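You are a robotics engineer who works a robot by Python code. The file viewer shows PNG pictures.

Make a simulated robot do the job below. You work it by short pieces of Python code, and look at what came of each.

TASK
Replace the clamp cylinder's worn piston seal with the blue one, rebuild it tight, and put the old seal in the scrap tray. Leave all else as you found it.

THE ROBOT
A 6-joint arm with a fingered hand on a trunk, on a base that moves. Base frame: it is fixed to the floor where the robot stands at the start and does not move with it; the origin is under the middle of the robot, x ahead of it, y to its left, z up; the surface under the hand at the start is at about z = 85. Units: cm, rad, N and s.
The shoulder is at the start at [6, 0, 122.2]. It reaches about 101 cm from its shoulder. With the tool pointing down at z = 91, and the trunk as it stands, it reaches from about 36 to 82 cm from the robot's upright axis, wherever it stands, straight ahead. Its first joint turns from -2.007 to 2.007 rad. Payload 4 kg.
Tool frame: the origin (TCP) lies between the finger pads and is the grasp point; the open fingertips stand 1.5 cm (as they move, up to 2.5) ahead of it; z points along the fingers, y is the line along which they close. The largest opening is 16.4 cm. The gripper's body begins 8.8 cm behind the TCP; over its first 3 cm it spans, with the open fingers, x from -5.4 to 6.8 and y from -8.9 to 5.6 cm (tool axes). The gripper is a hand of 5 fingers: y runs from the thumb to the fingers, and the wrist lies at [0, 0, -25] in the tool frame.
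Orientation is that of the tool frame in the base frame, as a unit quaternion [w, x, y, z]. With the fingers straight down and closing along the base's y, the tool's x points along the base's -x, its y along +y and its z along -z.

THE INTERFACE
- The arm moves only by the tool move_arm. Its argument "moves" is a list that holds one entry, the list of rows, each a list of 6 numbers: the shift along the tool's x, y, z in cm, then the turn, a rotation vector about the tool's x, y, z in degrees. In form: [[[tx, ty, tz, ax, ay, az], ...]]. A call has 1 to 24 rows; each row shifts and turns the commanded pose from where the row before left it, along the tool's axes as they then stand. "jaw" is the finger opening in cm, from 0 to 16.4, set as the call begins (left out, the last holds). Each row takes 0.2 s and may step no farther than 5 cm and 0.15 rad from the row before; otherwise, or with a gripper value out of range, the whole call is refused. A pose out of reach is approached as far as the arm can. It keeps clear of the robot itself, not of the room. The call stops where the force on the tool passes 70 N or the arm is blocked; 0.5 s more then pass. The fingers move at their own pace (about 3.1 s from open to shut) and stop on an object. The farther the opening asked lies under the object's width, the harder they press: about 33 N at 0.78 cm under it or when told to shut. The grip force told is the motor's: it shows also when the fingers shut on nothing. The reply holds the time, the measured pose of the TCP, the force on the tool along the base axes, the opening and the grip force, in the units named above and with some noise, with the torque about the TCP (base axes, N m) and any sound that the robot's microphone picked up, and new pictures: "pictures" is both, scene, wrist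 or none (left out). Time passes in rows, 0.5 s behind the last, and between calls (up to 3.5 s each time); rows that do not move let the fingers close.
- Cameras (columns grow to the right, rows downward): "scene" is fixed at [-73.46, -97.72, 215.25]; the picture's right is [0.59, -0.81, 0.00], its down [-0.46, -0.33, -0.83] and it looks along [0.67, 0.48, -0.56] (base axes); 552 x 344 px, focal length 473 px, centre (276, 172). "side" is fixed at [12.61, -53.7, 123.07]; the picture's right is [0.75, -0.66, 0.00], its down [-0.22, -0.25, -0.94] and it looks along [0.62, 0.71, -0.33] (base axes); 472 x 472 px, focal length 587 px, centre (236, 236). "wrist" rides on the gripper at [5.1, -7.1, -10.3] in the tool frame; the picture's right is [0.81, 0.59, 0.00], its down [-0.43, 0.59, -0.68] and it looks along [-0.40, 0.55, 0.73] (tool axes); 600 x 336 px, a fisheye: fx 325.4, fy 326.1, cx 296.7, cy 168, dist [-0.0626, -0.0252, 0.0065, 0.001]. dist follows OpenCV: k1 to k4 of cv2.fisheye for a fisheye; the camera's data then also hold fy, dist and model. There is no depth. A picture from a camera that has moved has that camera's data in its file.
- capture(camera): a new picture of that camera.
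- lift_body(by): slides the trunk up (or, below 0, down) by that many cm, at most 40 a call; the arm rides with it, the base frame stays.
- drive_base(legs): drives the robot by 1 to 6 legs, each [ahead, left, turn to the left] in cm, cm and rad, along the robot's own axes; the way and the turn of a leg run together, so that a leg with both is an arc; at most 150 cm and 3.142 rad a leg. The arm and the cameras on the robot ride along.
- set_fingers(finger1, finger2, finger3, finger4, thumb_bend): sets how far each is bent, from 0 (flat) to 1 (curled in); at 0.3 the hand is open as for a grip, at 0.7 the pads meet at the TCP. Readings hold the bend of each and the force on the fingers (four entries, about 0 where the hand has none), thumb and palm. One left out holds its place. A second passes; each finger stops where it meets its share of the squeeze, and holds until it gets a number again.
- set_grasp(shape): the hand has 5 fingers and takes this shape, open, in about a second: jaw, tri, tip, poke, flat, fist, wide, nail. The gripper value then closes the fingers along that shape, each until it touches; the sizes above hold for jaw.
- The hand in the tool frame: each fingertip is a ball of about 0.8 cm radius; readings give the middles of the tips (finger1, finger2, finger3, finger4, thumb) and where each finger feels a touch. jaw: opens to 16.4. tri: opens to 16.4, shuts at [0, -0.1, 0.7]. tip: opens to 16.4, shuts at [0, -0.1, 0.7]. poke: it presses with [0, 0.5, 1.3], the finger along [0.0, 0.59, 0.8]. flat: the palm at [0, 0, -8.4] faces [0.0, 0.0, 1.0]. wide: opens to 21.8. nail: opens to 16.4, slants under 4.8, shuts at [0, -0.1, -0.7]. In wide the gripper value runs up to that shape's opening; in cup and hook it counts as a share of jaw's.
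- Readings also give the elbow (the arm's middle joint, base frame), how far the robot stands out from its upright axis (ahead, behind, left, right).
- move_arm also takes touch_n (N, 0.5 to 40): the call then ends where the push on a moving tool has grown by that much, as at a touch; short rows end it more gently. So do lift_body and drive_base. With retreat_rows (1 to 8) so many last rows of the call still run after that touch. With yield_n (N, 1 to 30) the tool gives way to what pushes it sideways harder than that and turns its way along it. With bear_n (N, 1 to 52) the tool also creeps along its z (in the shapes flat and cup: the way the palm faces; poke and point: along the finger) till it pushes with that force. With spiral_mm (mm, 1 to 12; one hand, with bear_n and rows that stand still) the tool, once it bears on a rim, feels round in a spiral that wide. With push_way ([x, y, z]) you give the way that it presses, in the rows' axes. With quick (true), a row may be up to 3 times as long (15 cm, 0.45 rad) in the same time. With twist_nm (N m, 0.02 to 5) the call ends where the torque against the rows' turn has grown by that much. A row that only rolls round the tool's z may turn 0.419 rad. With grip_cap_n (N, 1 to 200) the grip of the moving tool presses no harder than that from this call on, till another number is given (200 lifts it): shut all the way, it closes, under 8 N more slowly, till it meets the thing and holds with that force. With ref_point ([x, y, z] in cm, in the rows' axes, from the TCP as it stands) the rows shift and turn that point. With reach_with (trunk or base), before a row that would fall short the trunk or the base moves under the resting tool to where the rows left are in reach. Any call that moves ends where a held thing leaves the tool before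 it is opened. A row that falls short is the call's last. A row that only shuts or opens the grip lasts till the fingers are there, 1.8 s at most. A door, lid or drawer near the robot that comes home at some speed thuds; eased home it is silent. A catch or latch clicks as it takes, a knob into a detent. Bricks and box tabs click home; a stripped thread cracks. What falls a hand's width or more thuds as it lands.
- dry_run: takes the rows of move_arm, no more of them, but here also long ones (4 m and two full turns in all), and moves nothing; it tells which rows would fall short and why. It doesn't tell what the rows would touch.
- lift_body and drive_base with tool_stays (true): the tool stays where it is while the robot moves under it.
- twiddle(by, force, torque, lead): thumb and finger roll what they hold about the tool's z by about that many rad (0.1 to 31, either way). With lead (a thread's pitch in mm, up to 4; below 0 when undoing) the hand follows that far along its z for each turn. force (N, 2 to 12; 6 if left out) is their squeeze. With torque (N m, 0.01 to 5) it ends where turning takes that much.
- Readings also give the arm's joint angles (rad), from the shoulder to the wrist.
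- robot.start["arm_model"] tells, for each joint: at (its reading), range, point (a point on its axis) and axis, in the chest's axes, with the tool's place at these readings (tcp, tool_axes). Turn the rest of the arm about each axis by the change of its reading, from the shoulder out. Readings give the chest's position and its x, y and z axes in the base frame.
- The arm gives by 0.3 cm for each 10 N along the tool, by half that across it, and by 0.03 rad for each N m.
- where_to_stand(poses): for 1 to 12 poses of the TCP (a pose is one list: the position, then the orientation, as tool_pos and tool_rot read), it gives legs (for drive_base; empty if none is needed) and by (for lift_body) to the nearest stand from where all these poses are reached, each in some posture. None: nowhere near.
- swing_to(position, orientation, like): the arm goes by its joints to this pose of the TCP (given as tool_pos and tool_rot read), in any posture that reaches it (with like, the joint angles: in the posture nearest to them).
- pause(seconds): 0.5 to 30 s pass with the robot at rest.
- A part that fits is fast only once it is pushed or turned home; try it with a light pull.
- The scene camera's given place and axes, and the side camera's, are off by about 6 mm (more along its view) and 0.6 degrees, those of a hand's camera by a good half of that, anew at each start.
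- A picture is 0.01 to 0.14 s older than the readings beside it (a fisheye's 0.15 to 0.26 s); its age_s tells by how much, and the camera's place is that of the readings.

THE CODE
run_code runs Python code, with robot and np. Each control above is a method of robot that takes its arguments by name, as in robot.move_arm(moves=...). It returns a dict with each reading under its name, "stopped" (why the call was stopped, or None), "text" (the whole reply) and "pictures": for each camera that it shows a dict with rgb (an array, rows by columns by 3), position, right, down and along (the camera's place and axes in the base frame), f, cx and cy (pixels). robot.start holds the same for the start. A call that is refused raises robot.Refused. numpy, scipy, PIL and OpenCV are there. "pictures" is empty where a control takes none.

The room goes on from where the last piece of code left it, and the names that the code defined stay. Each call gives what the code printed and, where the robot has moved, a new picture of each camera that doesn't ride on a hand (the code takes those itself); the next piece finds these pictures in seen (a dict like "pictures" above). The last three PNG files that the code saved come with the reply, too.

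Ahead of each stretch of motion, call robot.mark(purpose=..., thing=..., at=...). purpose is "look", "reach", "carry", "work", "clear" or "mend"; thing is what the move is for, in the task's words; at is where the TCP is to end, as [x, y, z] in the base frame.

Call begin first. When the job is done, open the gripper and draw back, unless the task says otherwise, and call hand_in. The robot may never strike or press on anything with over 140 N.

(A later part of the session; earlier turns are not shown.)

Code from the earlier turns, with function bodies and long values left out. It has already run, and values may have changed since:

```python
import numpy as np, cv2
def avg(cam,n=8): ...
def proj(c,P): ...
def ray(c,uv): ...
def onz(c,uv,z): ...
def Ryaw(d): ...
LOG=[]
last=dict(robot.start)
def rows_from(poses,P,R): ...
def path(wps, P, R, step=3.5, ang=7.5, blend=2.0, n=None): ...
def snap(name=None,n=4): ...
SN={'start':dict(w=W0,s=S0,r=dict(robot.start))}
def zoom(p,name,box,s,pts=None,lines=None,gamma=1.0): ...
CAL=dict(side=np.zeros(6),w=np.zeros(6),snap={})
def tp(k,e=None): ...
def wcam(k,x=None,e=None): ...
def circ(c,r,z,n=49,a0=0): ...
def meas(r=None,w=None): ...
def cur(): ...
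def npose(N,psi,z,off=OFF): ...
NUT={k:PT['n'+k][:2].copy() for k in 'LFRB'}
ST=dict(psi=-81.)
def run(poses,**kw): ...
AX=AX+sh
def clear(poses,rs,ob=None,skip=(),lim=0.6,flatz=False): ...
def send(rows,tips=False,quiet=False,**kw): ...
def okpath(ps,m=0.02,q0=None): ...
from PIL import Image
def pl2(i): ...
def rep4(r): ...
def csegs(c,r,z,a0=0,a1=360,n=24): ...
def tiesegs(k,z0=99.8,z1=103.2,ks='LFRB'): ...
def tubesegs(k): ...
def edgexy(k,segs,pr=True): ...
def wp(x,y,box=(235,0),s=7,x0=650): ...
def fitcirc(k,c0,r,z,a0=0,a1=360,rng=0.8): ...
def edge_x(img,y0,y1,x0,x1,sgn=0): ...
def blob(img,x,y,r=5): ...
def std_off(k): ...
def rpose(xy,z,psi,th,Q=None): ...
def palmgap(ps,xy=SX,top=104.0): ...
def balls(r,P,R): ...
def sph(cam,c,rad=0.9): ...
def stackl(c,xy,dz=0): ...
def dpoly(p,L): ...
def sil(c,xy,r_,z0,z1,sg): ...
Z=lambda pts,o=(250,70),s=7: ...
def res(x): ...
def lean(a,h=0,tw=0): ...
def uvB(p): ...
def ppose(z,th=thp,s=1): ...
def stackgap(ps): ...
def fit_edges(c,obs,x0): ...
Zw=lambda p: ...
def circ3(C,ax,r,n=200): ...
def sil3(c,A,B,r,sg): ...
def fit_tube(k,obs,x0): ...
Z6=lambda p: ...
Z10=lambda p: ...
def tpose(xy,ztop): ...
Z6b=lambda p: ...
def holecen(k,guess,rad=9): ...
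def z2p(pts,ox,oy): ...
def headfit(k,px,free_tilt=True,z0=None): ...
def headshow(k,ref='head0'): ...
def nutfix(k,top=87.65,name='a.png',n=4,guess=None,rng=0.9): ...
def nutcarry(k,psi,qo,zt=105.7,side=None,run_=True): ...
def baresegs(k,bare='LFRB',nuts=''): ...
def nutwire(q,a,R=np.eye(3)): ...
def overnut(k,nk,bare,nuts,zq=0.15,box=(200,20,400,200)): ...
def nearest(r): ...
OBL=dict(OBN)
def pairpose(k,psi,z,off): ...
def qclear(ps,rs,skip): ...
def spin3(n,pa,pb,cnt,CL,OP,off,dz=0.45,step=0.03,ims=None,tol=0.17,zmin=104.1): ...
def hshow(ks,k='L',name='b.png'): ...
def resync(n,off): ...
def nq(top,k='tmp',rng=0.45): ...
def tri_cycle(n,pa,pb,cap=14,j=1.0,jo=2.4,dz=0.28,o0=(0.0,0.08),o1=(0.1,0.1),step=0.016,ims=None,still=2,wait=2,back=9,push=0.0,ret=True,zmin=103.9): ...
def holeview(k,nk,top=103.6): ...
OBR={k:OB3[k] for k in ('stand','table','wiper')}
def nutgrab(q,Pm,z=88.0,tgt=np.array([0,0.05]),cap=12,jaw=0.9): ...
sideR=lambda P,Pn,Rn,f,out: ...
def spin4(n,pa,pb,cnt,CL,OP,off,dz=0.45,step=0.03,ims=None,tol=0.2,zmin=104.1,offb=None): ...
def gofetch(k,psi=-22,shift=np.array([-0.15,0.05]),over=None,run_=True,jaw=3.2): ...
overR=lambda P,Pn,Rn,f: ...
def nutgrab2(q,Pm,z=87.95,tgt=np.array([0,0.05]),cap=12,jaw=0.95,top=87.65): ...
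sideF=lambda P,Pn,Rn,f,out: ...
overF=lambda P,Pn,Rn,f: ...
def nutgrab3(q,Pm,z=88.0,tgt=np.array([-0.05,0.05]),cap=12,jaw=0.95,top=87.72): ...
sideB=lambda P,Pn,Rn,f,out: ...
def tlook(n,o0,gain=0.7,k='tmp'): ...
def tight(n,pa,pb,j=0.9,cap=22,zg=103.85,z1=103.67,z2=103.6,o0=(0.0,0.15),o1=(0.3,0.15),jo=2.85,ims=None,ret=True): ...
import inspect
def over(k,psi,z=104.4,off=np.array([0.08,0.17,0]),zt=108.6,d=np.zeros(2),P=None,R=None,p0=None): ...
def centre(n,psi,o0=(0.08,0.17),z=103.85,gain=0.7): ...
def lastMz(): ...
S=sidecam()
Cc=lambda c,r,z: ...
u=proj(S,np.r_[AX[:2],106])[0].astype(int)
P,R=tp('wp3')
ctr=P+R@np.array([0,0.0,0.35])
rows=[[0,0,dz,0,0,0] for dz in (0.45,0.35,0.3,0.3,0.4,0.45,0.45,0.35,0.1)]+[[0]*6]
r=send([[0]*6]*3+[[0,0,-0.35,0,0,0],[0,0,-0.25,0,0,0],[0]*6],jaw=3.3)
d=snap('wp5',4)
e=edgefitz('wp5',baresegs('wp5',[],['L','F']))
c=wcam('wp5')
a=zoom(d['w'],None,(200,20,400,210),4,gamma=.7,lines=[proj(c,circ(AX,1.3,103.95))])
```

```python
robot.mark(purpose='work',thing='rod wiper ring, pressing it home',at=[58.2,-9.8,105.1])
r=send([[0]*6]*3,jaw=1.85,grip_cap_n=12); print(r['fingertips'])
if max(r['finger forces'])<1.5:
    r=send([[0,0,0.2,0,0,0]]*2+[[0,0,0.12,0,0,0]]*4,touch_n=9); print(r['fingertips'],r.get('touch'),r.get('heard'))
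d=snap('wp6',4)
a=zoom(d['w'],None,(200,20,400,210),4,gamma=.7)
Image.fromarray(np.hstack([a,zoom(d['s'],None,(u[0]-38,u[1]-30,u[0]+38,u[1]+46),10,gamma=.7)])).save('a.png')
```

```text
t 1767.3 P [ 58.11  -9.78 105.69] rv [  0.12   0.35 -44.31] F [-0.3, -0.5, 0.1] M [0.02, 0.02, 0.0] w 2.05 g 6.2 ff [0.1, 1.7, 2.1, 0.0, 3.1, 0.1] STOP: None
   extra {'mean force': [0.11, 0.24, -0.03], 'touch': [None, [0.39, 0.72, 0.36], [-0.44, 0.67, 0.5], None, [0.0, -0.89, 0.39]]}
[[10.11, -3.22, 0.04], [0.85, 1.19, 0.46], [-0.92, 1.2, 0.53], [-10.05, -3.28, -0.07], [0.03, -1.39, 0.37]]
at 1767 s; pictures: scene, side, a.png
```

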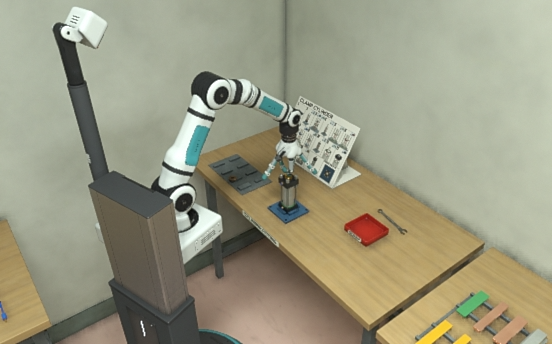

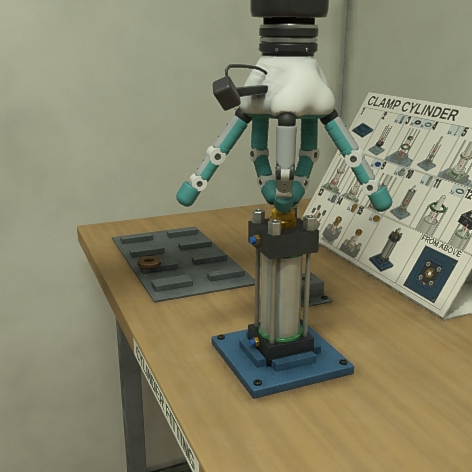

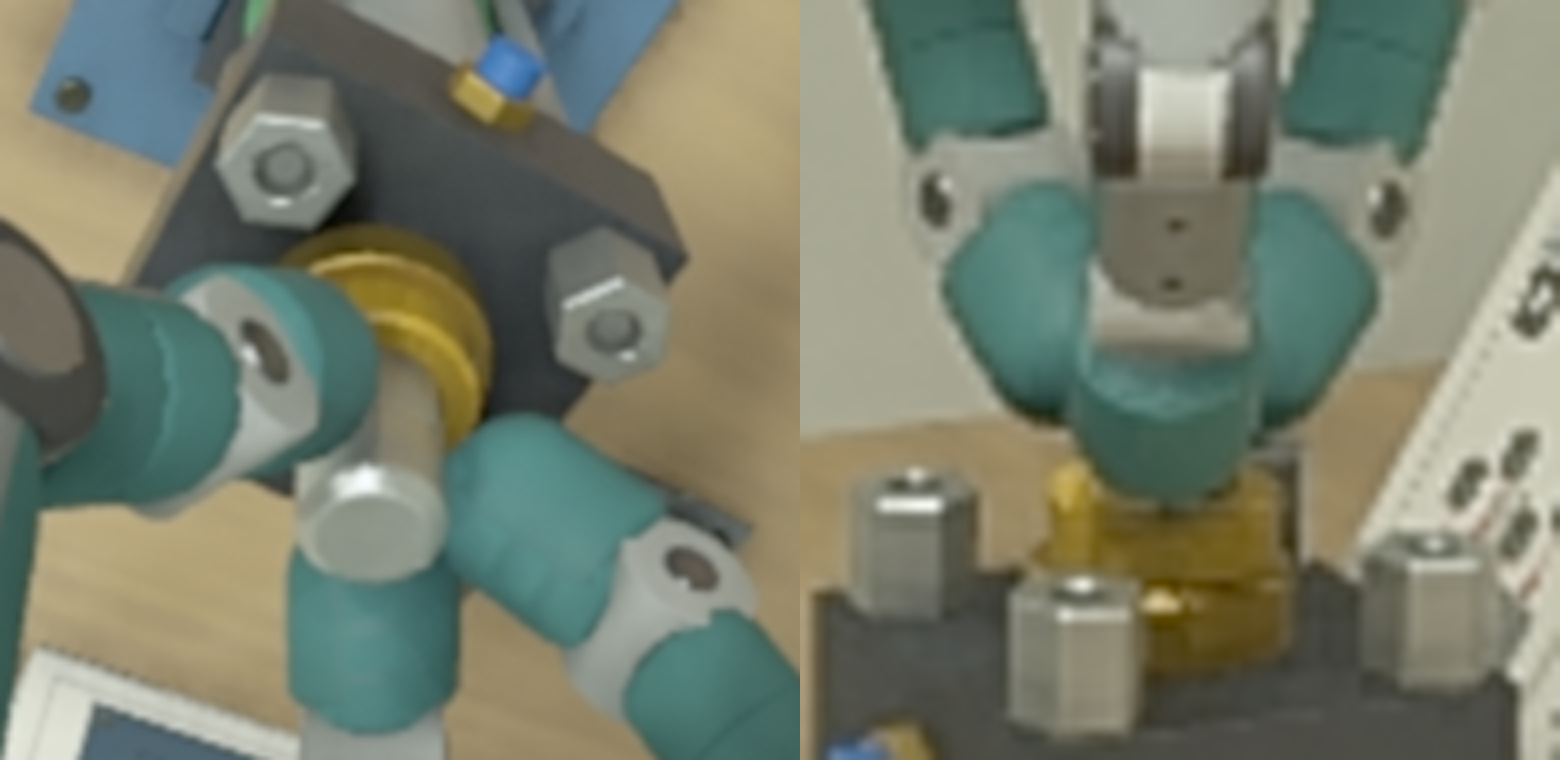

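```python
r=send([[0,0,0.2,0,0,0]]*2+[[0,0,0.13,0,0,0]]*4+[[0]*6],touch_n=14); print(r['fingertips'],r.get('touch'),r.get('heard'))
d=snap('wp7',4)
a=zoom(d['w'],None,(200,20,400,210),4,gamma=.7)
Image.fromarray(np.hstack([a,zoom(d['s'],None,(u[0]-38,u[1]-30,u[0]+38,u[1]+46),10,gamma=.7)])).save('a.png')
```

```text
t 1769.2 P [ 58.18  -9.76 105.26] rv [  0.35   0.   -44.31] F [1.1, 0.7, 5.3] M [0.03, -0.06, -0.01] w 1.86 g 2.4 ff [0.1, 1.2, 4.9, 0.0, 2.2, 0.0] STOP: None
   extra {'touch': [None, [0.36, 0.72, 0.69], [-0.71, 0.9, 1.11], None, [0.06, -0.91, 0.81]], 'heard': 'snap'}
[[9.89, -3.2, -0.07], [0.85, 1.19, 0.46], [-0.92, 1.16, 0.62], [-10.46, -3.41, -0.3], [-0.02, -1.38, 0.55]] [None, [0.36, 0.72, 0.69], [-0.71, 0.9, 1.11], None, [0.06, -0.91, 0.81]] snap
at 1769 s; pictures: scene, side, a.png
```

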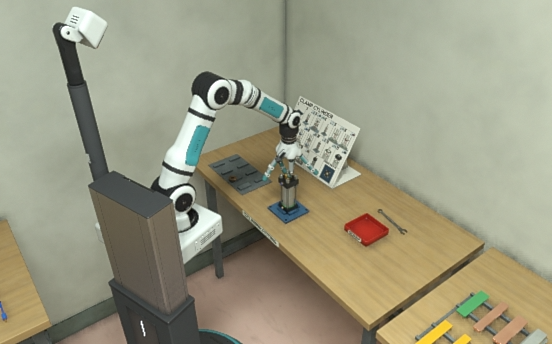

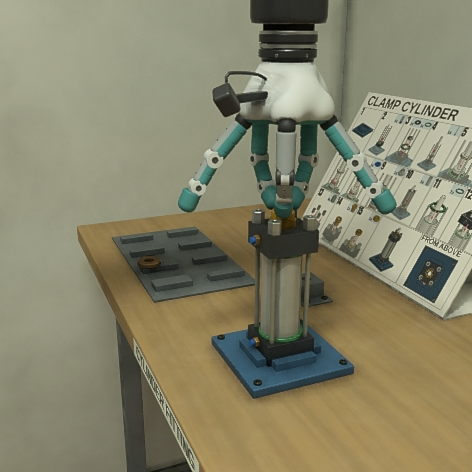

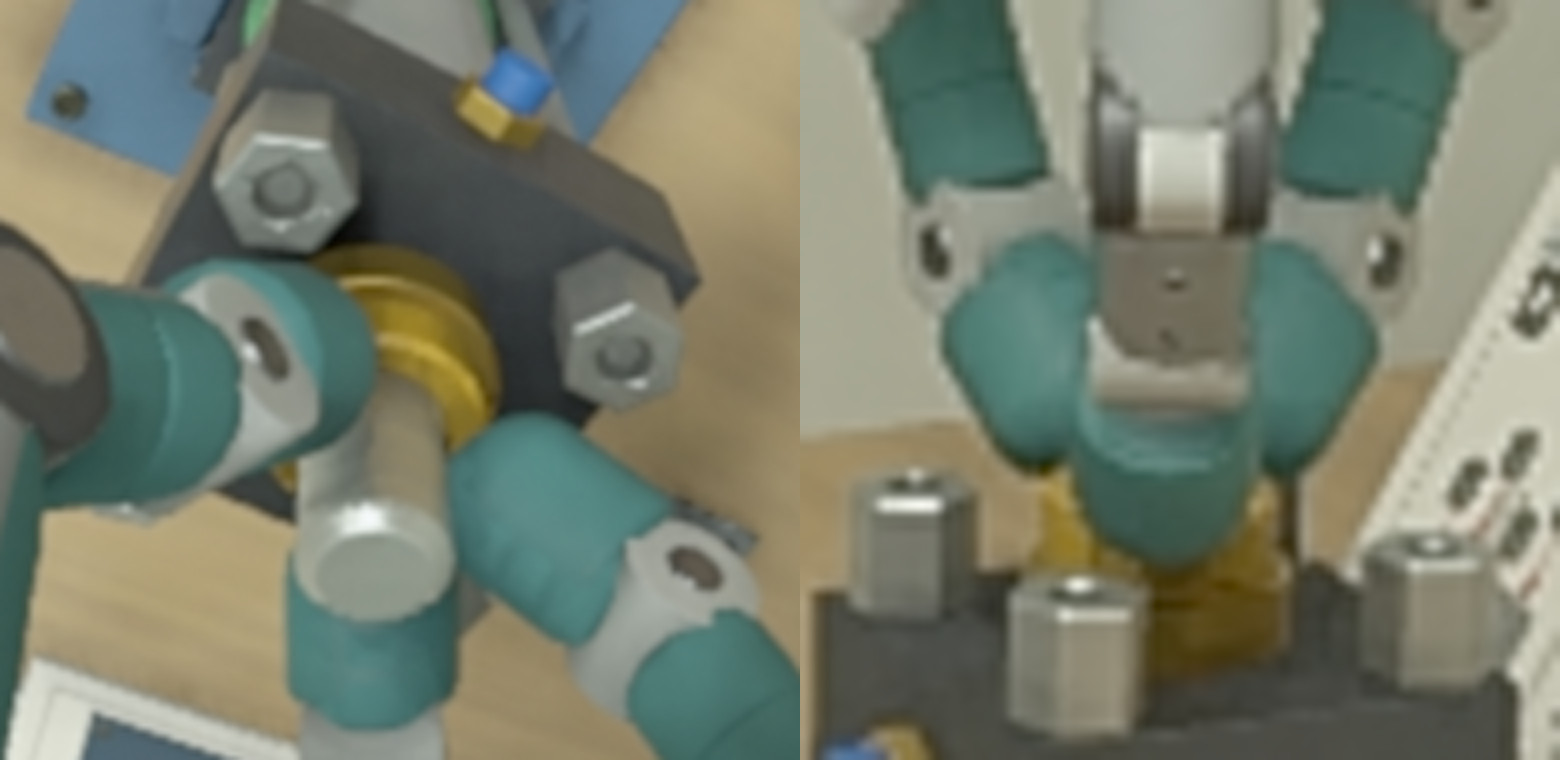

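```python
for l in LOG:
    rr=l if isinstance(l,dict) else l[-1]
    if rr.get('heard'): print(rr['time_s'],rr['tool_pos'],rr['force'],rr['grip_width'],rr['heard'])
print(last['text'])
for k in ['head0','head1','head2','head3','hd0','hd1','hd2','hd3','hd3b','hd4','hd5','hd6','hd7','hd8']:
    rr=SN[k]['r']; print(k,rr['time_s'],rr['tool_pos'],rr['force'])
t0=SN['hd2']['r']['time_s']; t1=SN['hd8']['r']['time_s']
for l in LOG:
    rr=l if isinstance(l,dict) else l[-1]
    if t0<=rr['time_s']<=t1+2: print(rr['time_s'],rr['tool_pos'],rr['force'],rr['grip_width'],(rr['stopped'] or '')[:40])
```

```text
1027.3 [71.83, 0.74, 91.3] [-5.6, 1.7, -0.4] 10.61 pop
1094.6 [71.71, 1.21, 92.09] [-1.3, -1.3, 2.8] 4.89 snap
1769.2 [58.18, -9.76, 105.26] [1.1, 0.7, 5.3] 1.86 snap
time_s: 1769.2
tool_pos: [58.18, -9.76, 105.26]
tool_rot: [0.0, 0.377, 0.926, 0.003]
force: [1.1, 0.7, 5.3]
moment: [0.03, -0.06, -0.01]
grip_width: 1.86
grasp_force: 2.4
shape: tip
bend: [0.18, 0.67, 0.67, 0.13, 0.66]
finger forces: [0.1, 1.2, 4.9, 0.0, 2.2, 0.0]
fingertips: [[9.89, -3.2, -0.07], [0.85, 1.19, 0.46], [-0.92, 1.16, 0.62], [-10.46, -3.41, -0.3], [-0.02, -1.38, 0.55]]
touch: [-, [0.36, 0.72, 0.69], [-0.71, 0.9, 1.11], -, [0.06, -0.91, 0.81]]
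joint angles: [0.188, 0.449, 0.0, 1.792, 0.005, 0.899, -0.99]
elbow: [24.39, -3.73, 152.32]
joints allow a turn about the tool's z of: [4.014, -1.92]
trunk travel left (down, up): [-75.0, 24.0]
robot x, y, heading: [0.28, -0.12, 0.001]
stands out: [64.4, 30.8, 30.8, 30.8]
chest position: [0.25, 0.09, 122.15]
chest axes: [[1.0, 0.0001, -0.0014], [-0.0001, 1.0, -0.0006], [0.0014, 0.0006, 1.0]]
heard: snap
head0 921.2 [58.45, -9.46, 101.82] [0.3, 1.0, 0.6]
head1 926.2 [58.4, -9.65, 110.33] [-0.9, 0.2, -2.5]
head2 932.6 [51.91, -23.16, 87.7] [0.0, 2.0, 1.5]
head3 934.7 [51.85, -23.2, 87.83] [0.3, -0.4, -0.4]
hd0 1152.8 [51.74, -23.18, 91.48] [-0.5, -0.3, 0.4]
hd1 1155.8 [51.87, -23.07, 87.72] [0.1, -0.9, 0.2]
hd2 1159.1 [58.2, -9.51, 109.58] [-0.4, 0.7, -2.7]
hd3 1161.3 [58.45, -9.75, 105.99] [-0.8, 0.2, -2.4]
hd3b 1161.3 [58.45, -9.75, 105.99] [-0.8, 0.2, -2.4]
hd4 1162.4 [58.25, -9.48, 106.86] [0.2, -0.1, -2.3]
hd5 1164.0 [58.33, -9.38, 105.62] [-0.4, 0.6, -2.7]
hd6 1165.2 [58.28, -9.34, 105.49] [1.6, -1.1, -1.6]
hd7 1166.8 [58.34, -9.08, 104.41] [-0.5, 0.1, -2.5]
hd8 1169.7 [58.42, -9.39, 101.91] [-0.6, -0.1, -0.3]
1159.1 [58.2, -9.51, 109.58] [-0.4, 0.7, -2.7] 6.27 
1161.3 [58.45, -9.75, 105.99] [-0.8, 0.2, -2.4] 6.22 
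1162.4 [58.25, -9.48, 106.86] [0.2, -0.1, -2.3] 6.17 
1164.0 [58.33, -9.38, 105.62] [-0.4, 0.6, -2.7] 6.25 stopped in row 5: the force on the tool 
1165.2 [58.28, -9.34, 105.49] [1.6, -1.1, -1.6] 6.25 stopped in row 4: the force on the tool 
1166.8 [58.34, -9.08, 104.41] [-0.5, 0.1, -2.5] 6.25 
1169.7 [58.42, -9.39, 101.91] [-0.6, -0.1, -0.3] 6.06 stopped in row 10: the force on the tool
at 1769 s; pictures: none, as the robot has not moved
```

```python
r=send([[0,0,0.14,0,0,0]]*5+[[0]*6],touch_n=12,grip_cap_n=25); print(r['fingertips'],r.get('touch'),r.get('heard'))
d=snap('wp8',4)
a=zoom(d['w'],None,(200,20,400,210),4,gamma=.7)
Image.fromarray(np.hstack([a,zoom(d['s'],None,(u[0]-38,u[1]-30,u[0]+38,u[1]+46),10,gamma=.7)])).save('a.png')
```

```text
t 1770.9 P [ 58.23  -9.75 105.14] rv [  0.12  -0.12 -44.31] F [-0.4, -0.9, 2.9] M [0.01, 0.0, -0.02] w 1.85 g 0.6 ff [0.0, 0.4, 1.3, 0.0, 1.4, 0.0] STOP: stopped in row 6: the force on the tool changed by as much as was asked; the commanded pose now lies on the row's line, as far along as the tool got
   extra {'touch': [None, [0.7, 0.91, 1.09], [-0.69, 0.93, 1.04], None, [-0.07, -1.16, 1.1]], 'stopped in row 6': "the force on the tool changed by as much as was asked; the commanded pose now lies on the row's line, as far along as the tool got"}
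[[10.98, -3.58, -0.87], [0.94, 1.4, 0.61], [-0.92, 1.16, 0.62], [-10.75, -3.55, -0.66], [0.02, -1.58, 0.59]] [None, [0.7, 0.91, 1.09], [-0.69, 0.93, 1.04], None, [-0.07, -1.16, 1.1]] None
at 1771 s; pictures: scene, side, a.png
```

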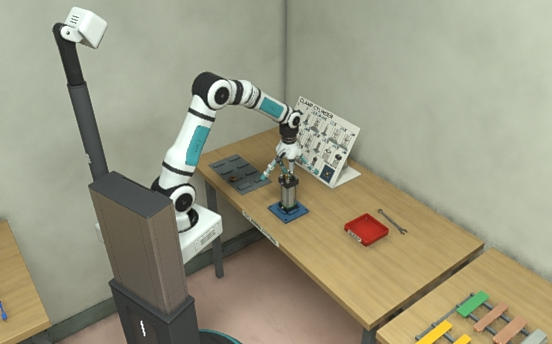

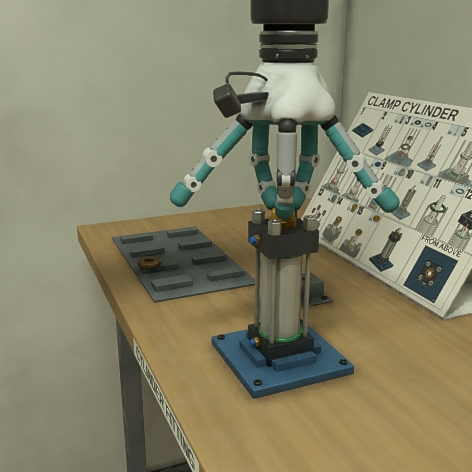

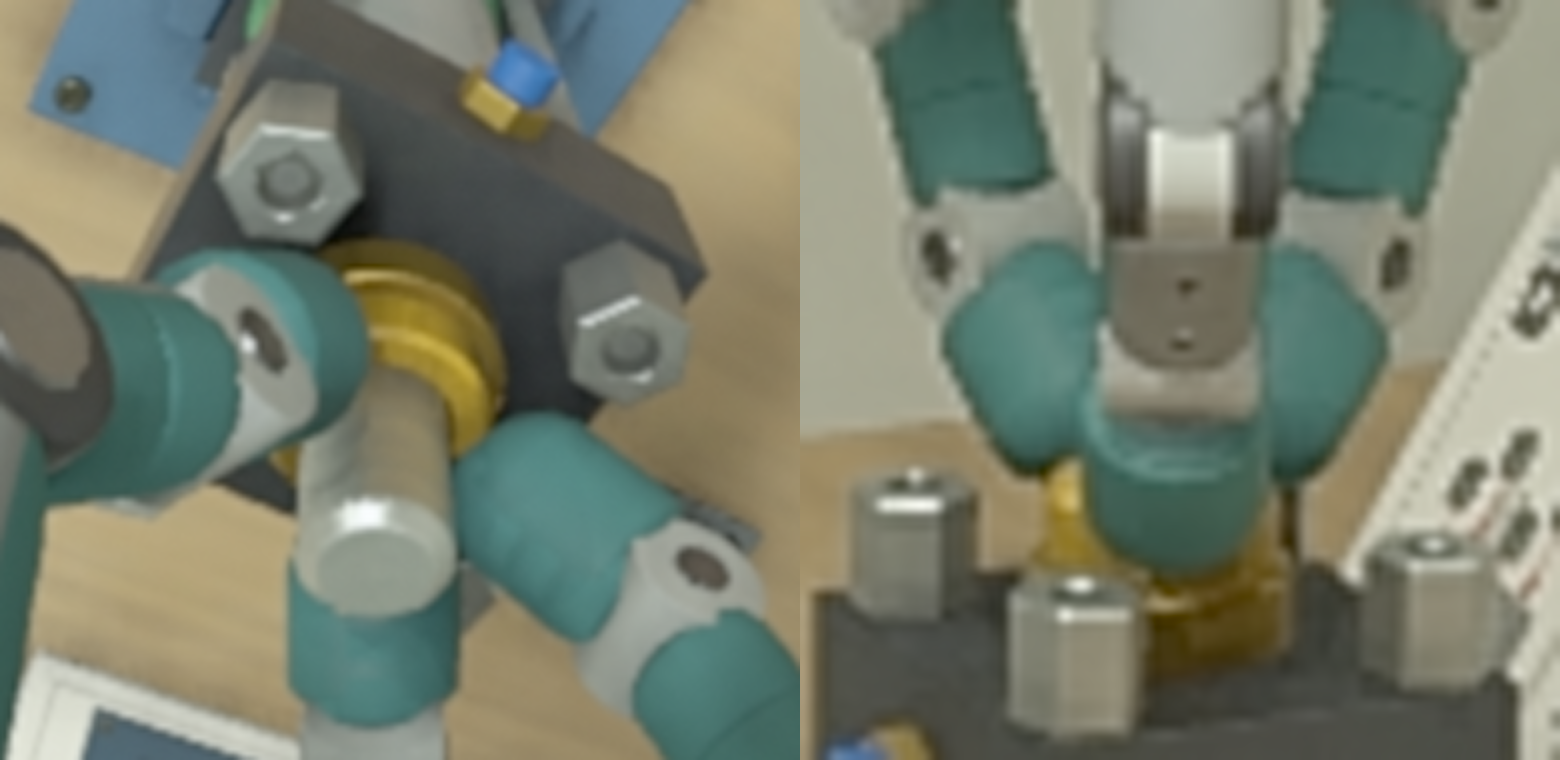

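```python
s=avg('side',16)
a=zoom(s,None,(315,185,405,270),10,gamma=1.0)
w=avg('wrist',8)
Image.fromarray(a).save('a.png'); zoom(w,'b.png',(0,0,600,336),3,gamma=.8)
# wrist snapshots that show most of the card
best=[]
for k,v in SN.items():
    try:
        c=wcam(k); uv=proj(c,np.array([[79.0,-3.0,90.0]]))[0]
        if 60<uv[0]<540 and 30<uv[1]<306: best.append((round(float(np.linalg.norm(np.array(c['position'])-[79,-3,90])),1),k,uv.round()))
    except Exception as e: pass
print(sorted(best,key=lambda b:b[0])[:40])
```

```text
[(21.1, 'fo12', array([314., 212.])), (21.1, 'fp0.30', array([315., 212.])), (21.1, 'fq2', array([314., 217.])), (21.1, 'fq3', array([312., 213.])), (21.2, 'fo7', array([306., 197.])), (21.2, 'fo8', array([302., 186.])), (21.2, 'fo11', array([312., 209.])), (21.2, 'fp0.55', array([315., 211.])), (21.3, 'fq1', array([315., 215.])), (21.4, 'fo9', array([311., 205.])), (21.4, 'fo10', array([311., 205.])), (21.4, 'fp0.80', array([309., 204.])), (21.6, 'sl4', array([314., 216.])), (21.6, 'fo1', array([312., 205.])), (21.6, 'fo4', array([311., 200.])), (21.7, 'fo0', array([313., 208.])), (21.7, 'fo5', array([311., 198.])), (21.7, 'fq4', array([308., 198.])), (21.8, 'sl1', array([319., 218.])), (21.8, 'sl2', array([319., 218.])), (21.8, 'sl3', array([319., 217.])), (21.9, 'fo6', array([310., 192.])), (21.9, 'fq0', array([309., 193.])), (22.0, 'sl5', array([312., 197.])), (22.1, 'fo2', array([306., 185.])), (22.1, 'fo2b', array([306., 185.])), (22.2, 'fo3', array([303., 187.])), (22.2, 'pr1', array([312., 177.])), (22.4, 'fl3', array([305., 158.])), (22.5, 'bl4', array([303., 158.])), (22.5, 'bl5', array([302., 158.])), (22.7, 'pr0', array([310., 171.])), (24.8, 'sl0', array([297., 135.])), (28.0, 'std3', array([305., 103.])), (28.0, 'rb1', array([304.,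 104.])), (28.2, 'std2', array([305., 102.])), (28.2, 'rb0', array([301., 108.])), (30.1, 'bl3', array([299.,  92.])), (30.3, 'std1', array([304.,  91.])), (30.3, 'fl2', array([303.,  93.]))]
at 1771 s; pictures: a.png, b.png
```

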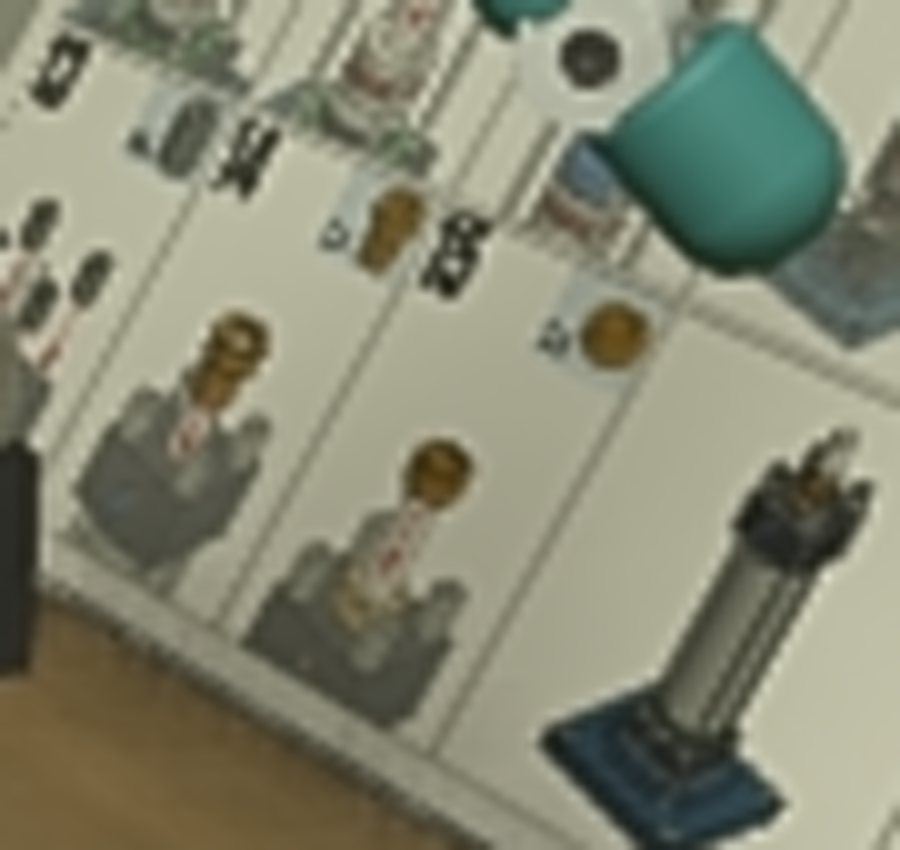

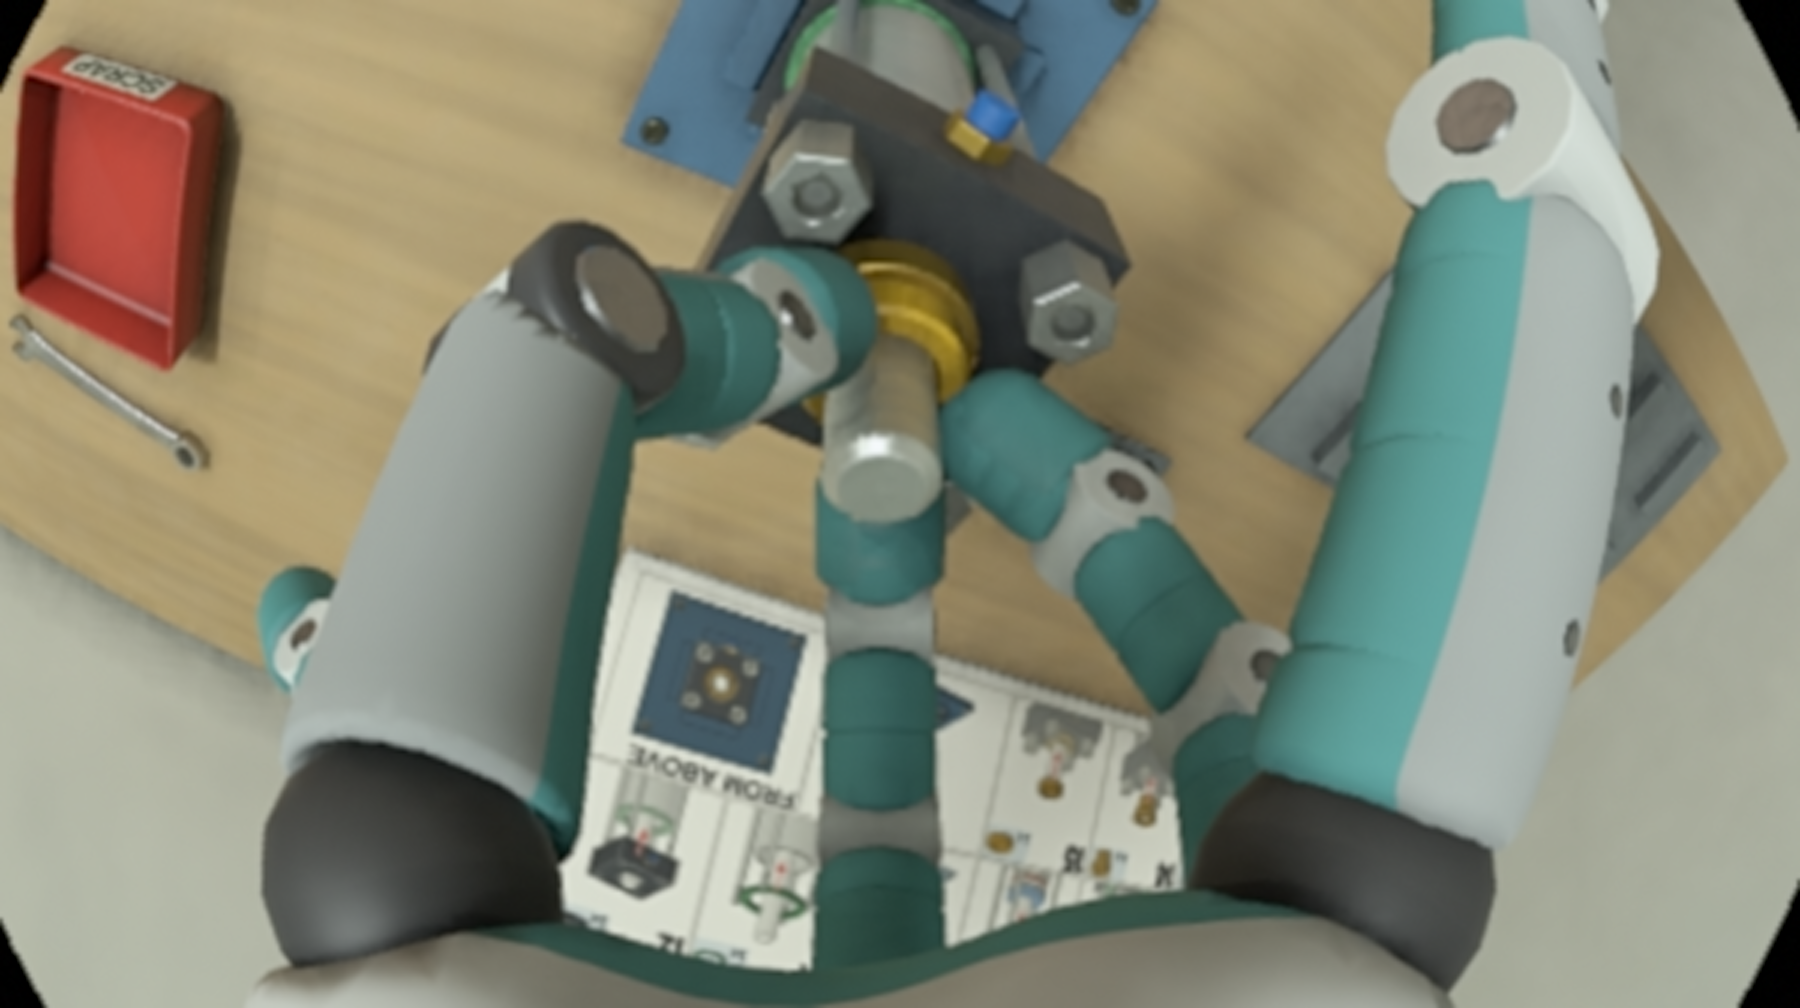

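```python
robot.mark(purpose='clear',thing='rebuilt clamp cylinder',at=[58.2,-9.8,109.5])
P0,R0=cur()
ps0=[(P0+[0,0,0.1],R0),(P0+[0,0,0.25],R0),(P0+[0,0,0.6],R0),(P0+[0,0,2.0],R0),(P0+[0,0.2,4.2],R0)]
r=send(rows_from(ps0,P0,R0),jaw=3.6); print(r.get('heard'))
robot.mark(purpose='reach',thing='old piston seal',at=[61.1,23.65,87.4])
OLD=np.array([61.1,23.65]); OO=np.array([0,0.05,0])
Pw,Rw=npose(OLD,-18,89.6,OO); Pw=Pw+[0.3,-0.2,-0.2]
P1,R1=cur()
ps=path([(P1+[0.4,7,1.5],Ryaw(-40)),(Pw+[-0.5,-2.5,6.5],Ryaw(-20)),(Pw,Rw)],P1,R1,step=4.2,ang=8.2,blend=3.5)+[(Pw,Rw)]
clear(ps,[11.8,3.6,3.6,11.8,3.6],ob=OBL,lim=2); clear(ps,[11.8,3.6,3.6,11.8,3.6],ob=OBR,lim=1.5,skip=('wiper','pB')); assert okpath(ps)
r=run(ps,jaw=5.6,grip_cap_n=10); ST['psi']=-18.0
d=snap('os0',5); c=wcam('os0'); print(tp('os0')[0],cur()[0])
zoom(d['w'],'a.png',(200,40,400,210),5,gamma=.7,lines=[proj(c,circ(OLD,1.9,86.9)),proj(c,circ(OLD,0.8,87.15))])
u=proj(S,np.r_[AX[:2],96])[0].astype(int)
Image.fromarray(np.hstack([zoom(x,None,(u[0]-50,u[1]-95,u[0]+50,u[1]+95),7,gamma=.7) for x in (SN['start']['s'],d['s'])])).save('b.png')
```

```text
t 1773.4 P [ 58.34  -9.69 109.26] rv [  0.12  -0.12 -44.31] F [-0.3, -0.3, 0.4] M [0.02, 0.0, 0.0] w 3.6 g 0.1 ff [0.1, 0.1, 0.0, 0.1, 0.1, 0.1] STOP: None
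None
{}
{'old': (1.15, '2.3', 11)}
joint margin [1.55 0.69 0.79 2.86 0.41 2.04] max step 0.09 end [-0.4   0.89  1.51 -0.    0.75 -0.85]
t 1776.0 P [61.52 23.07 89.13] rv [ -0.12   0.12 -17.95] F [-0.4, 0.4, 0.3] M [0.0, 0.02, 0.04] w 5.67 g 0.1 ff [0.0, 0.1, 0.0, 0.0, 0.1, 0.0] STOP: None
[61.36 23.2  89.18] [61.38 23.4  89.4 ]
at 1776 s; pictures: scene, side, a.png, b.png
```

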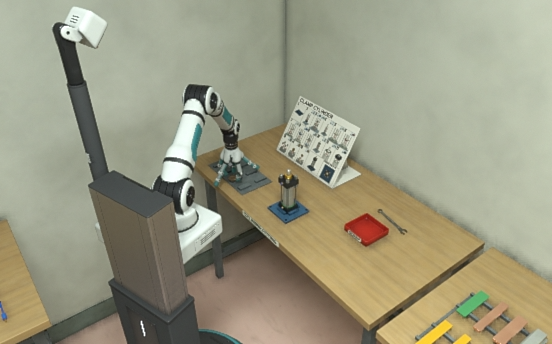

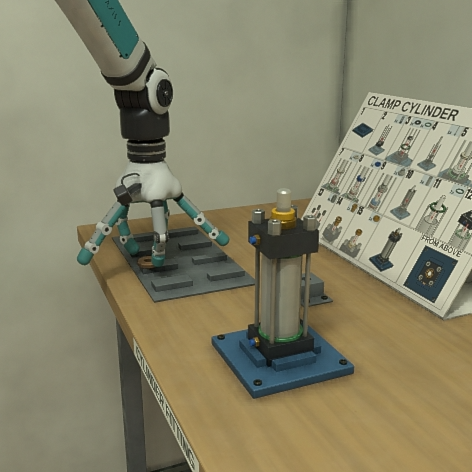

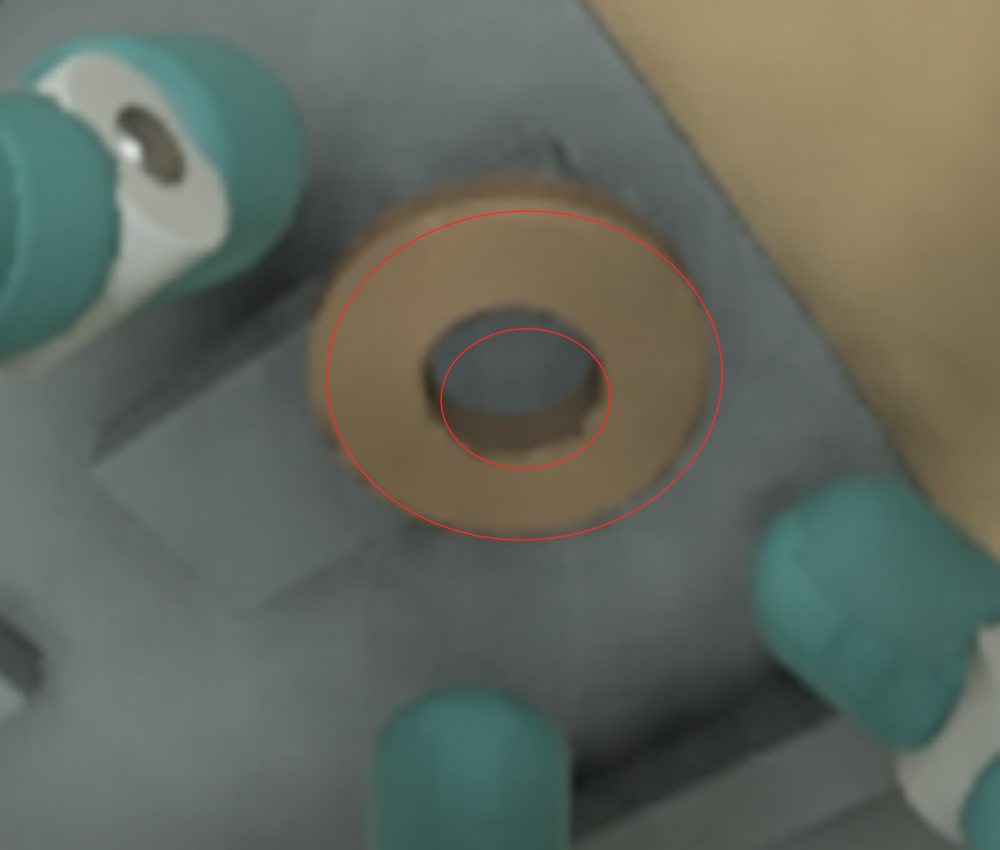

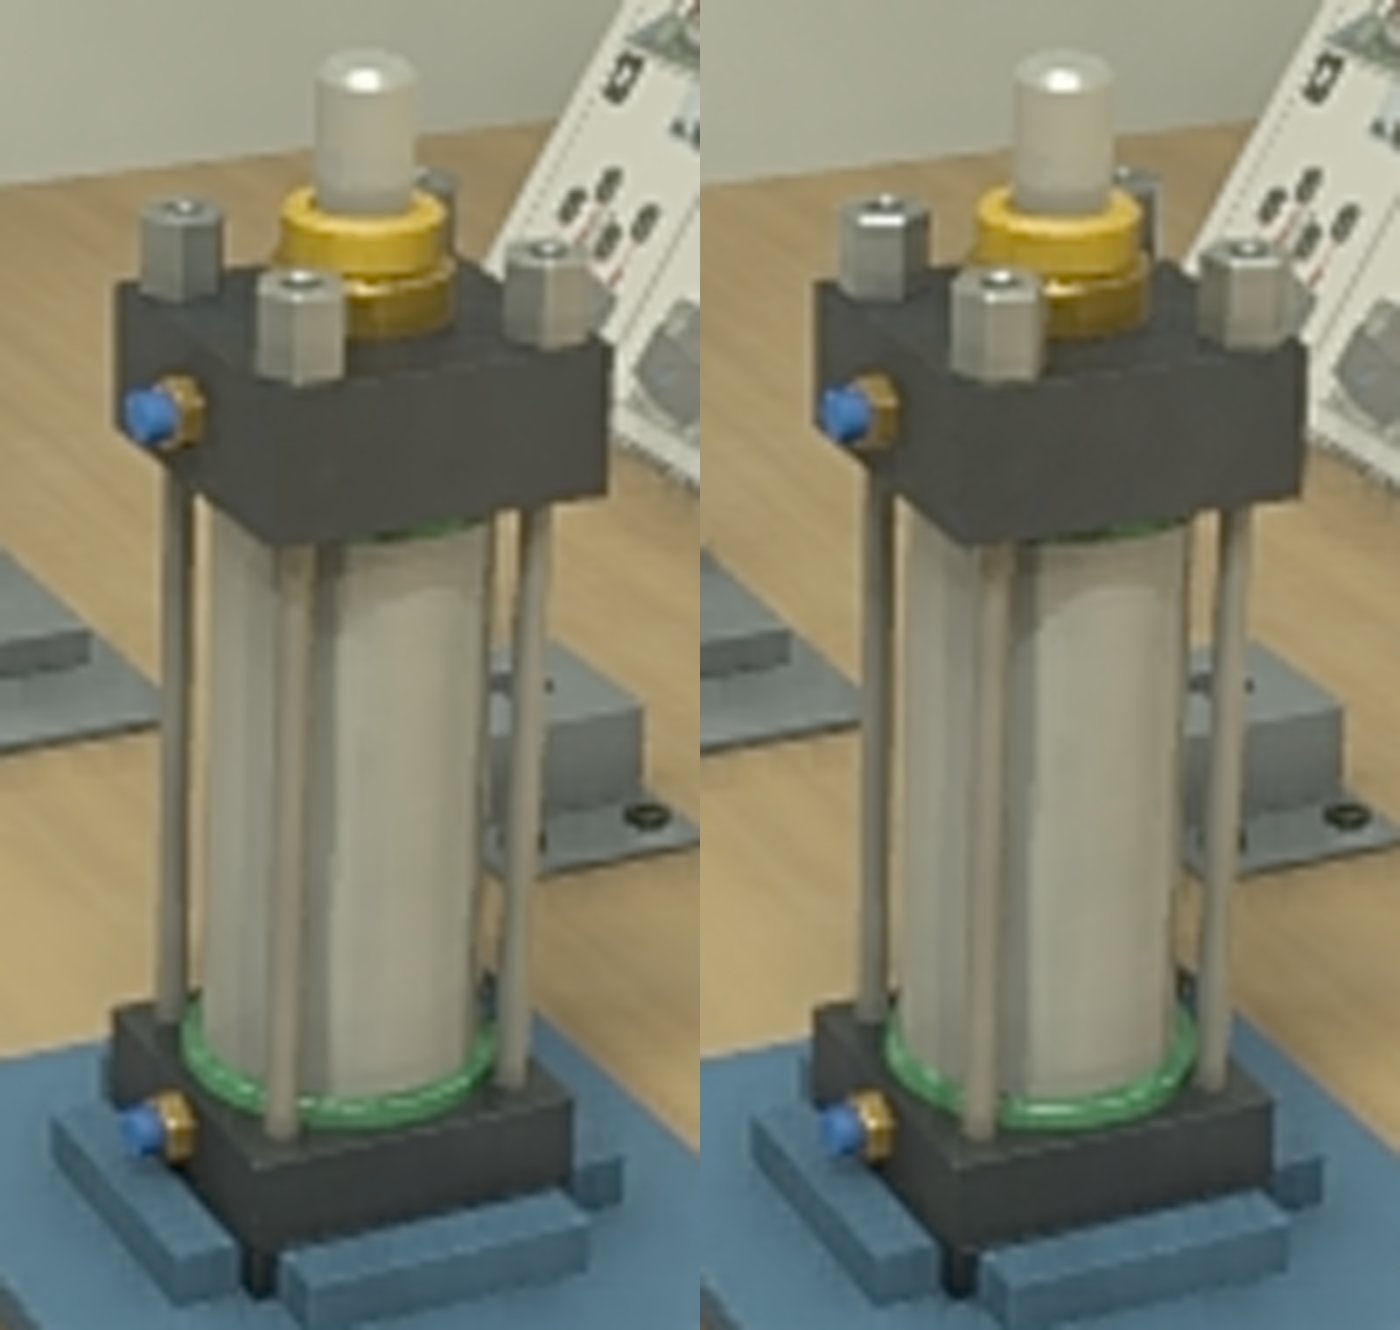

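```python
cen=onz(c,np.array([200+513/5,40+381/5]),87.15); print(cen)
P0,R0=cur(); err=tp('os0')[0]-P0
Pg,Rg=npose(cen[:2],-18,87.42,OO); Pc=Pg-0.6*err; print(Pg,Pc)
ps=[(P0+(Pc-P0)*np.array([.7,.7,.4]),Rg),(P0+(Pc-P0)*np.array([1,1,.85]),Rg),(Pc,Rg),(Pc,Rg)]
r=send(rows_from(ps,P0,R0)); Pm=meas()[0]; print(Pm)
if np.linalg.norm(Pm-Pg)<0.4:
    r=send([[0]*6]*4,jaw=3.1,grip_cap_n=10); print(r.get('touch'))
d=snap('os1',3); zoom(d['w'],'a.png',(200,40,400,210),5,gamma=.7);
```

```text
[60.99 23.42 87.15]
[60.98 23.37 87.42] [61.   23.49 87.55]
t 1776.9 P [60.99 23.31 87.43] rv [ -0.12   0.12 -18.06] F [-0.1, 1.0, 0.2] M [0.0, 0.0, 0.01] w 5.67 g 0.1 ff [0.0, 0.0, 0.0, 0.0, 0.0, 0.1] STOP: None
[60.96 23.41 87.4 ]
t 1778.9 P [60.99 23.32 87.46] rv [ -0.12   0.12 -18.06] F [0.5, 0.2, -0.5] M [0.01, 0.02, 0.02] w 3.7 g 9.8 ff [0.0, 4.9, 4.5, 0.1, 7.5, 0.0] STOP: None
   extra {'mean force': [-0.02, -0.13, 0.11], 'touch': [None, [1.11, 1.59, 0.59], [-1.1, 1.49, 0.59], None, [0.08, -1.91, 0.62]]}
[None, [1.11, 1.59, 0.59], [-1.1, 1.49, 0.59], None, [0.08, -1.91, 0.62]]
at 1779 s; pictures: scene, side, a.png
```

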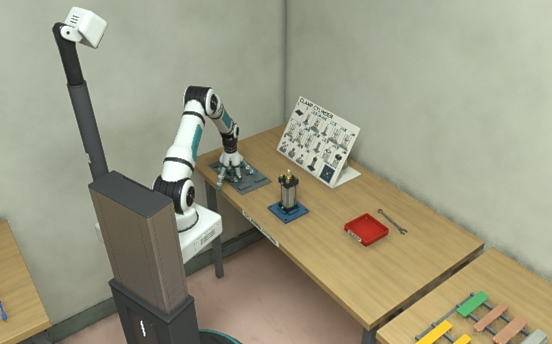

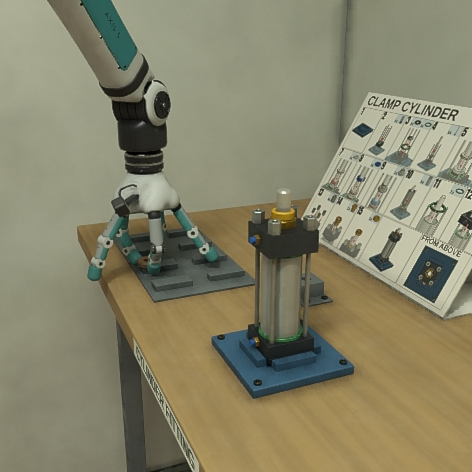

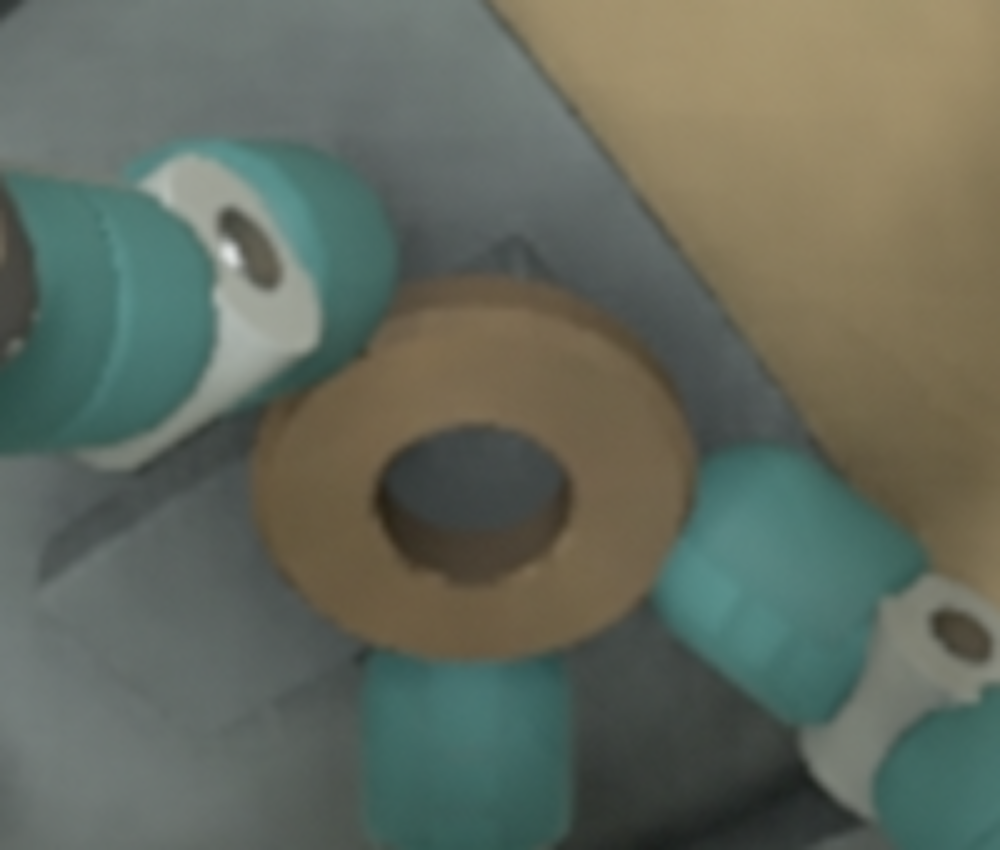

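```python
c8=wcam('wp8'); sc=avg('scene',6)
# rim corners in the wrist picture (taken over the cylinder) and in the scene picture
Wc=np.array([[20,78],[190,127],[168,369],[17,295]])/3.0
Sc=np.array([[1081,1058],[972,977],[1084,916],[1194,996]])/5.0+[150,30]
def tri2(c1,u1,c2,u2):
    A=np.zeros((3,3)); b=np.zeros(3)
    for c_,u_ in((c1,u1),(c2,u2)):
        dd=ray(c_,u_); dd=dd/np.linalg.norm(dd); M=np.eye(3)-np.outer(dd,dd); A+=M; b+=M@np.array(c_['position'])
    return np.linalg.solve(A,b)
TRC=np.array([tri2(c8,a_,sc,b_) for a_,b_ in zip(Wc,Sc)]); print(TRC.round(1),TRC.mean(0))
for z in (87.5,88,88.5): print(z,np.array([onz(c8,a_,z) for a_ in Wc]).round(1)[:,:2].tolist(),np.array([onz(sc,b_,z) for b_ in Sc]).round(1)[:,:2].tolist())
print('spanner',[onz(sc,np.array(p)/5.0+[150,30],85.5).round(1) for p in ((1150,907),(1272,1010))],[onz(c8,np.array(p)/3.0,85.5).round(1) for p in ((187,453),(20,335))])
print(last['fingertips'])
```

```text
[[ 57.1 -46.3  89.1]
 [ 60.8 -34.6  88.9]
 [ 72.3 -38.7  89.2]
 [ 68.7 -50.4  89. ]] [ 64.75 -42.5   89.08]
87.5 [[57.2, -47.9], [61.0, -35.5], [72.9, -39.9], [68.9, -51.7]] [[59.4, -45.6], [62.9, -33.9], [75.4, -37.8], [71.4, -49.7]]
88 [[57.0, -47.3], [60.8, -35.1], [72.4, -39.4], [68.6, -51.0]] [[58.9, -45.8], [62.4, -34.2], [74.8, -38.0], [70.9, -49.9]]
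88.5 [[56.9, -46.6], [60.6, -34.7], [72.0, -38.8], [68.2, -50.3]] [[58.4, -46.0], [61.9, -34.4], [74.3, -38.3], [70.3, -50.1]]
spanner [array([ 82.2, -40.9,  85.5]), array([ 75.8, -54.9,  85.5])] [array([ 79.9, -42.4,  85.5]), array([ 73. , -55.5,  85.5])]
[[9.14, -3.03, 0.42], [1.5, 1.93, 0.57], [-1.47, 1.96, 0.6], [-9.73, -3.26, 0.19], [0.05, -2.38, 0.6]]
at 1779 s; pictures: none, as the robot has not moved
```

```python
robot.mark(purpose='carry',thing='old piston seal',at=[66.0,-42.1,87.3])
P0,R0=cur(); Pt=np.array([66.0,-42.1,92.0])
ps0=[(P0+[0,0,0.7],R0),(P0+[0,0,2.4],R0)]
ps1=path([(P0+[0.3,-4,11],None),(np.array([62,3,111.0]),None),(np.array([64,-23,111.0]),None),(Pt+[0,1.5,6.5],None),(Pt,None)],ps0[-1][0],R0,step=4.2,ang=8.2,blend=5.0)
ps=ps0+ps1+[(Pt,R0)]*2
m=clear(ps,[9.7,2.45,2.45,10.3,2.45],ob=OBL,lim=6); print(len(ps),okpath(ps))
rows=rows_from(ps,P0,R0)
print(robot.dry_run(moves=[[list(map(float,x)) for x in rows_from([(np.array([62,3,111.0]),R0),(np.array([64,-23,111.0]),R0),(Pt,R0),(np.array([66.5,-42.5,87.0]),R0)],P0,R0)]])['text'])
```

```text
{'rod': (4.22, 'T.3', 11), 'tB': (5.82, 'T.3', 11), 'nR': (5.83, 'T.3', 12), 'nB': (5.57, 'T.3', 11)}
joint margin [1.34 0.77 0.7  2.86 0.24 1.13] max step 0.12 end [ 0.61  1.25  0.74 -0.    1.16 -1.87]
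26 True
every row is in reach
fingertips at the last pose, as now bent (base frame): [[56.9, -42.6, 86.4], [65.7, -40.2, 86.3], [68.6, -41.2, 86.3], [74.9, -48.7, 86.8], [65.8, -44.9, 86.3]]
at 1779 s; pictures: scene, side
```

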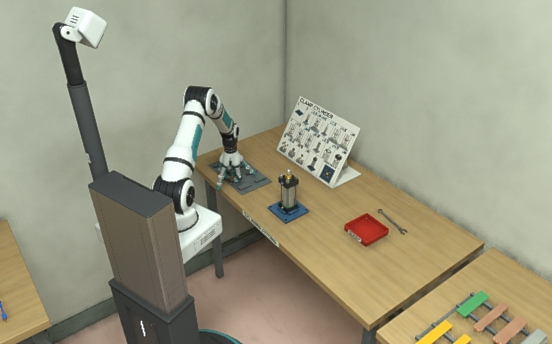

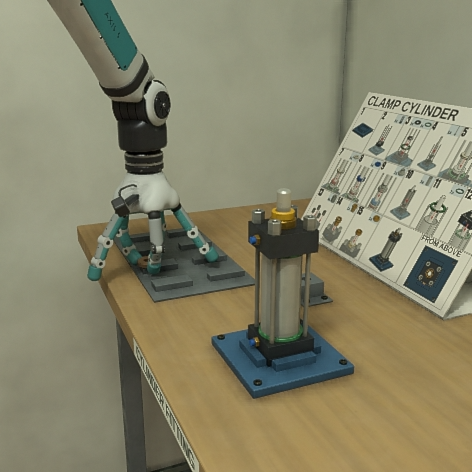

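```python
ps1=path([(P0+[0.3,-4,11],None),(np.array([62,3,111.0]),None),(np.array([64,-23,111.0]),None),(Pt+[0,1.5,6.5],None),(Pt,None)],ps0[-1][0],R0,step=4.5,ang=8.2,blend=5.0)
ps=ps0+ps1+[(Pt,R0)]; print(len(ps),np.linalg.norm(np.array(rows_from(ps,P0,R0))[:,:3],axis=1).max())
r=run(ps)
d=snap('os2',4); c=wcam('os2'); print(tp('os2')[0],cur()[0])
zoom(d['w'],'a.png',(0,0,600,336),3,gamma=.8);
```

```text
23 4.452140749146328
t 1784.4 P [ 65.95 -42.44  91.68] rv [  0.     0.12 -18.06] F [0.2, 0.5, 0.0] M [0.0, 0.0, -0.01] w 3.53 g 9.9 ff [0.1, 4.9, 4.4, 0.0, 7.1, 0.1] STOP: None
   extra {'touch': [None, [1.09, 1.55, 0.61], [-1.1, 1.54, 0.59], None, [0.03, -1.93, 0.55]]}
[ 65.94 -42.31  91.75] [ 66.  -42.1  92. ]
at 1784 s; pictures: scene, side, a.png
```

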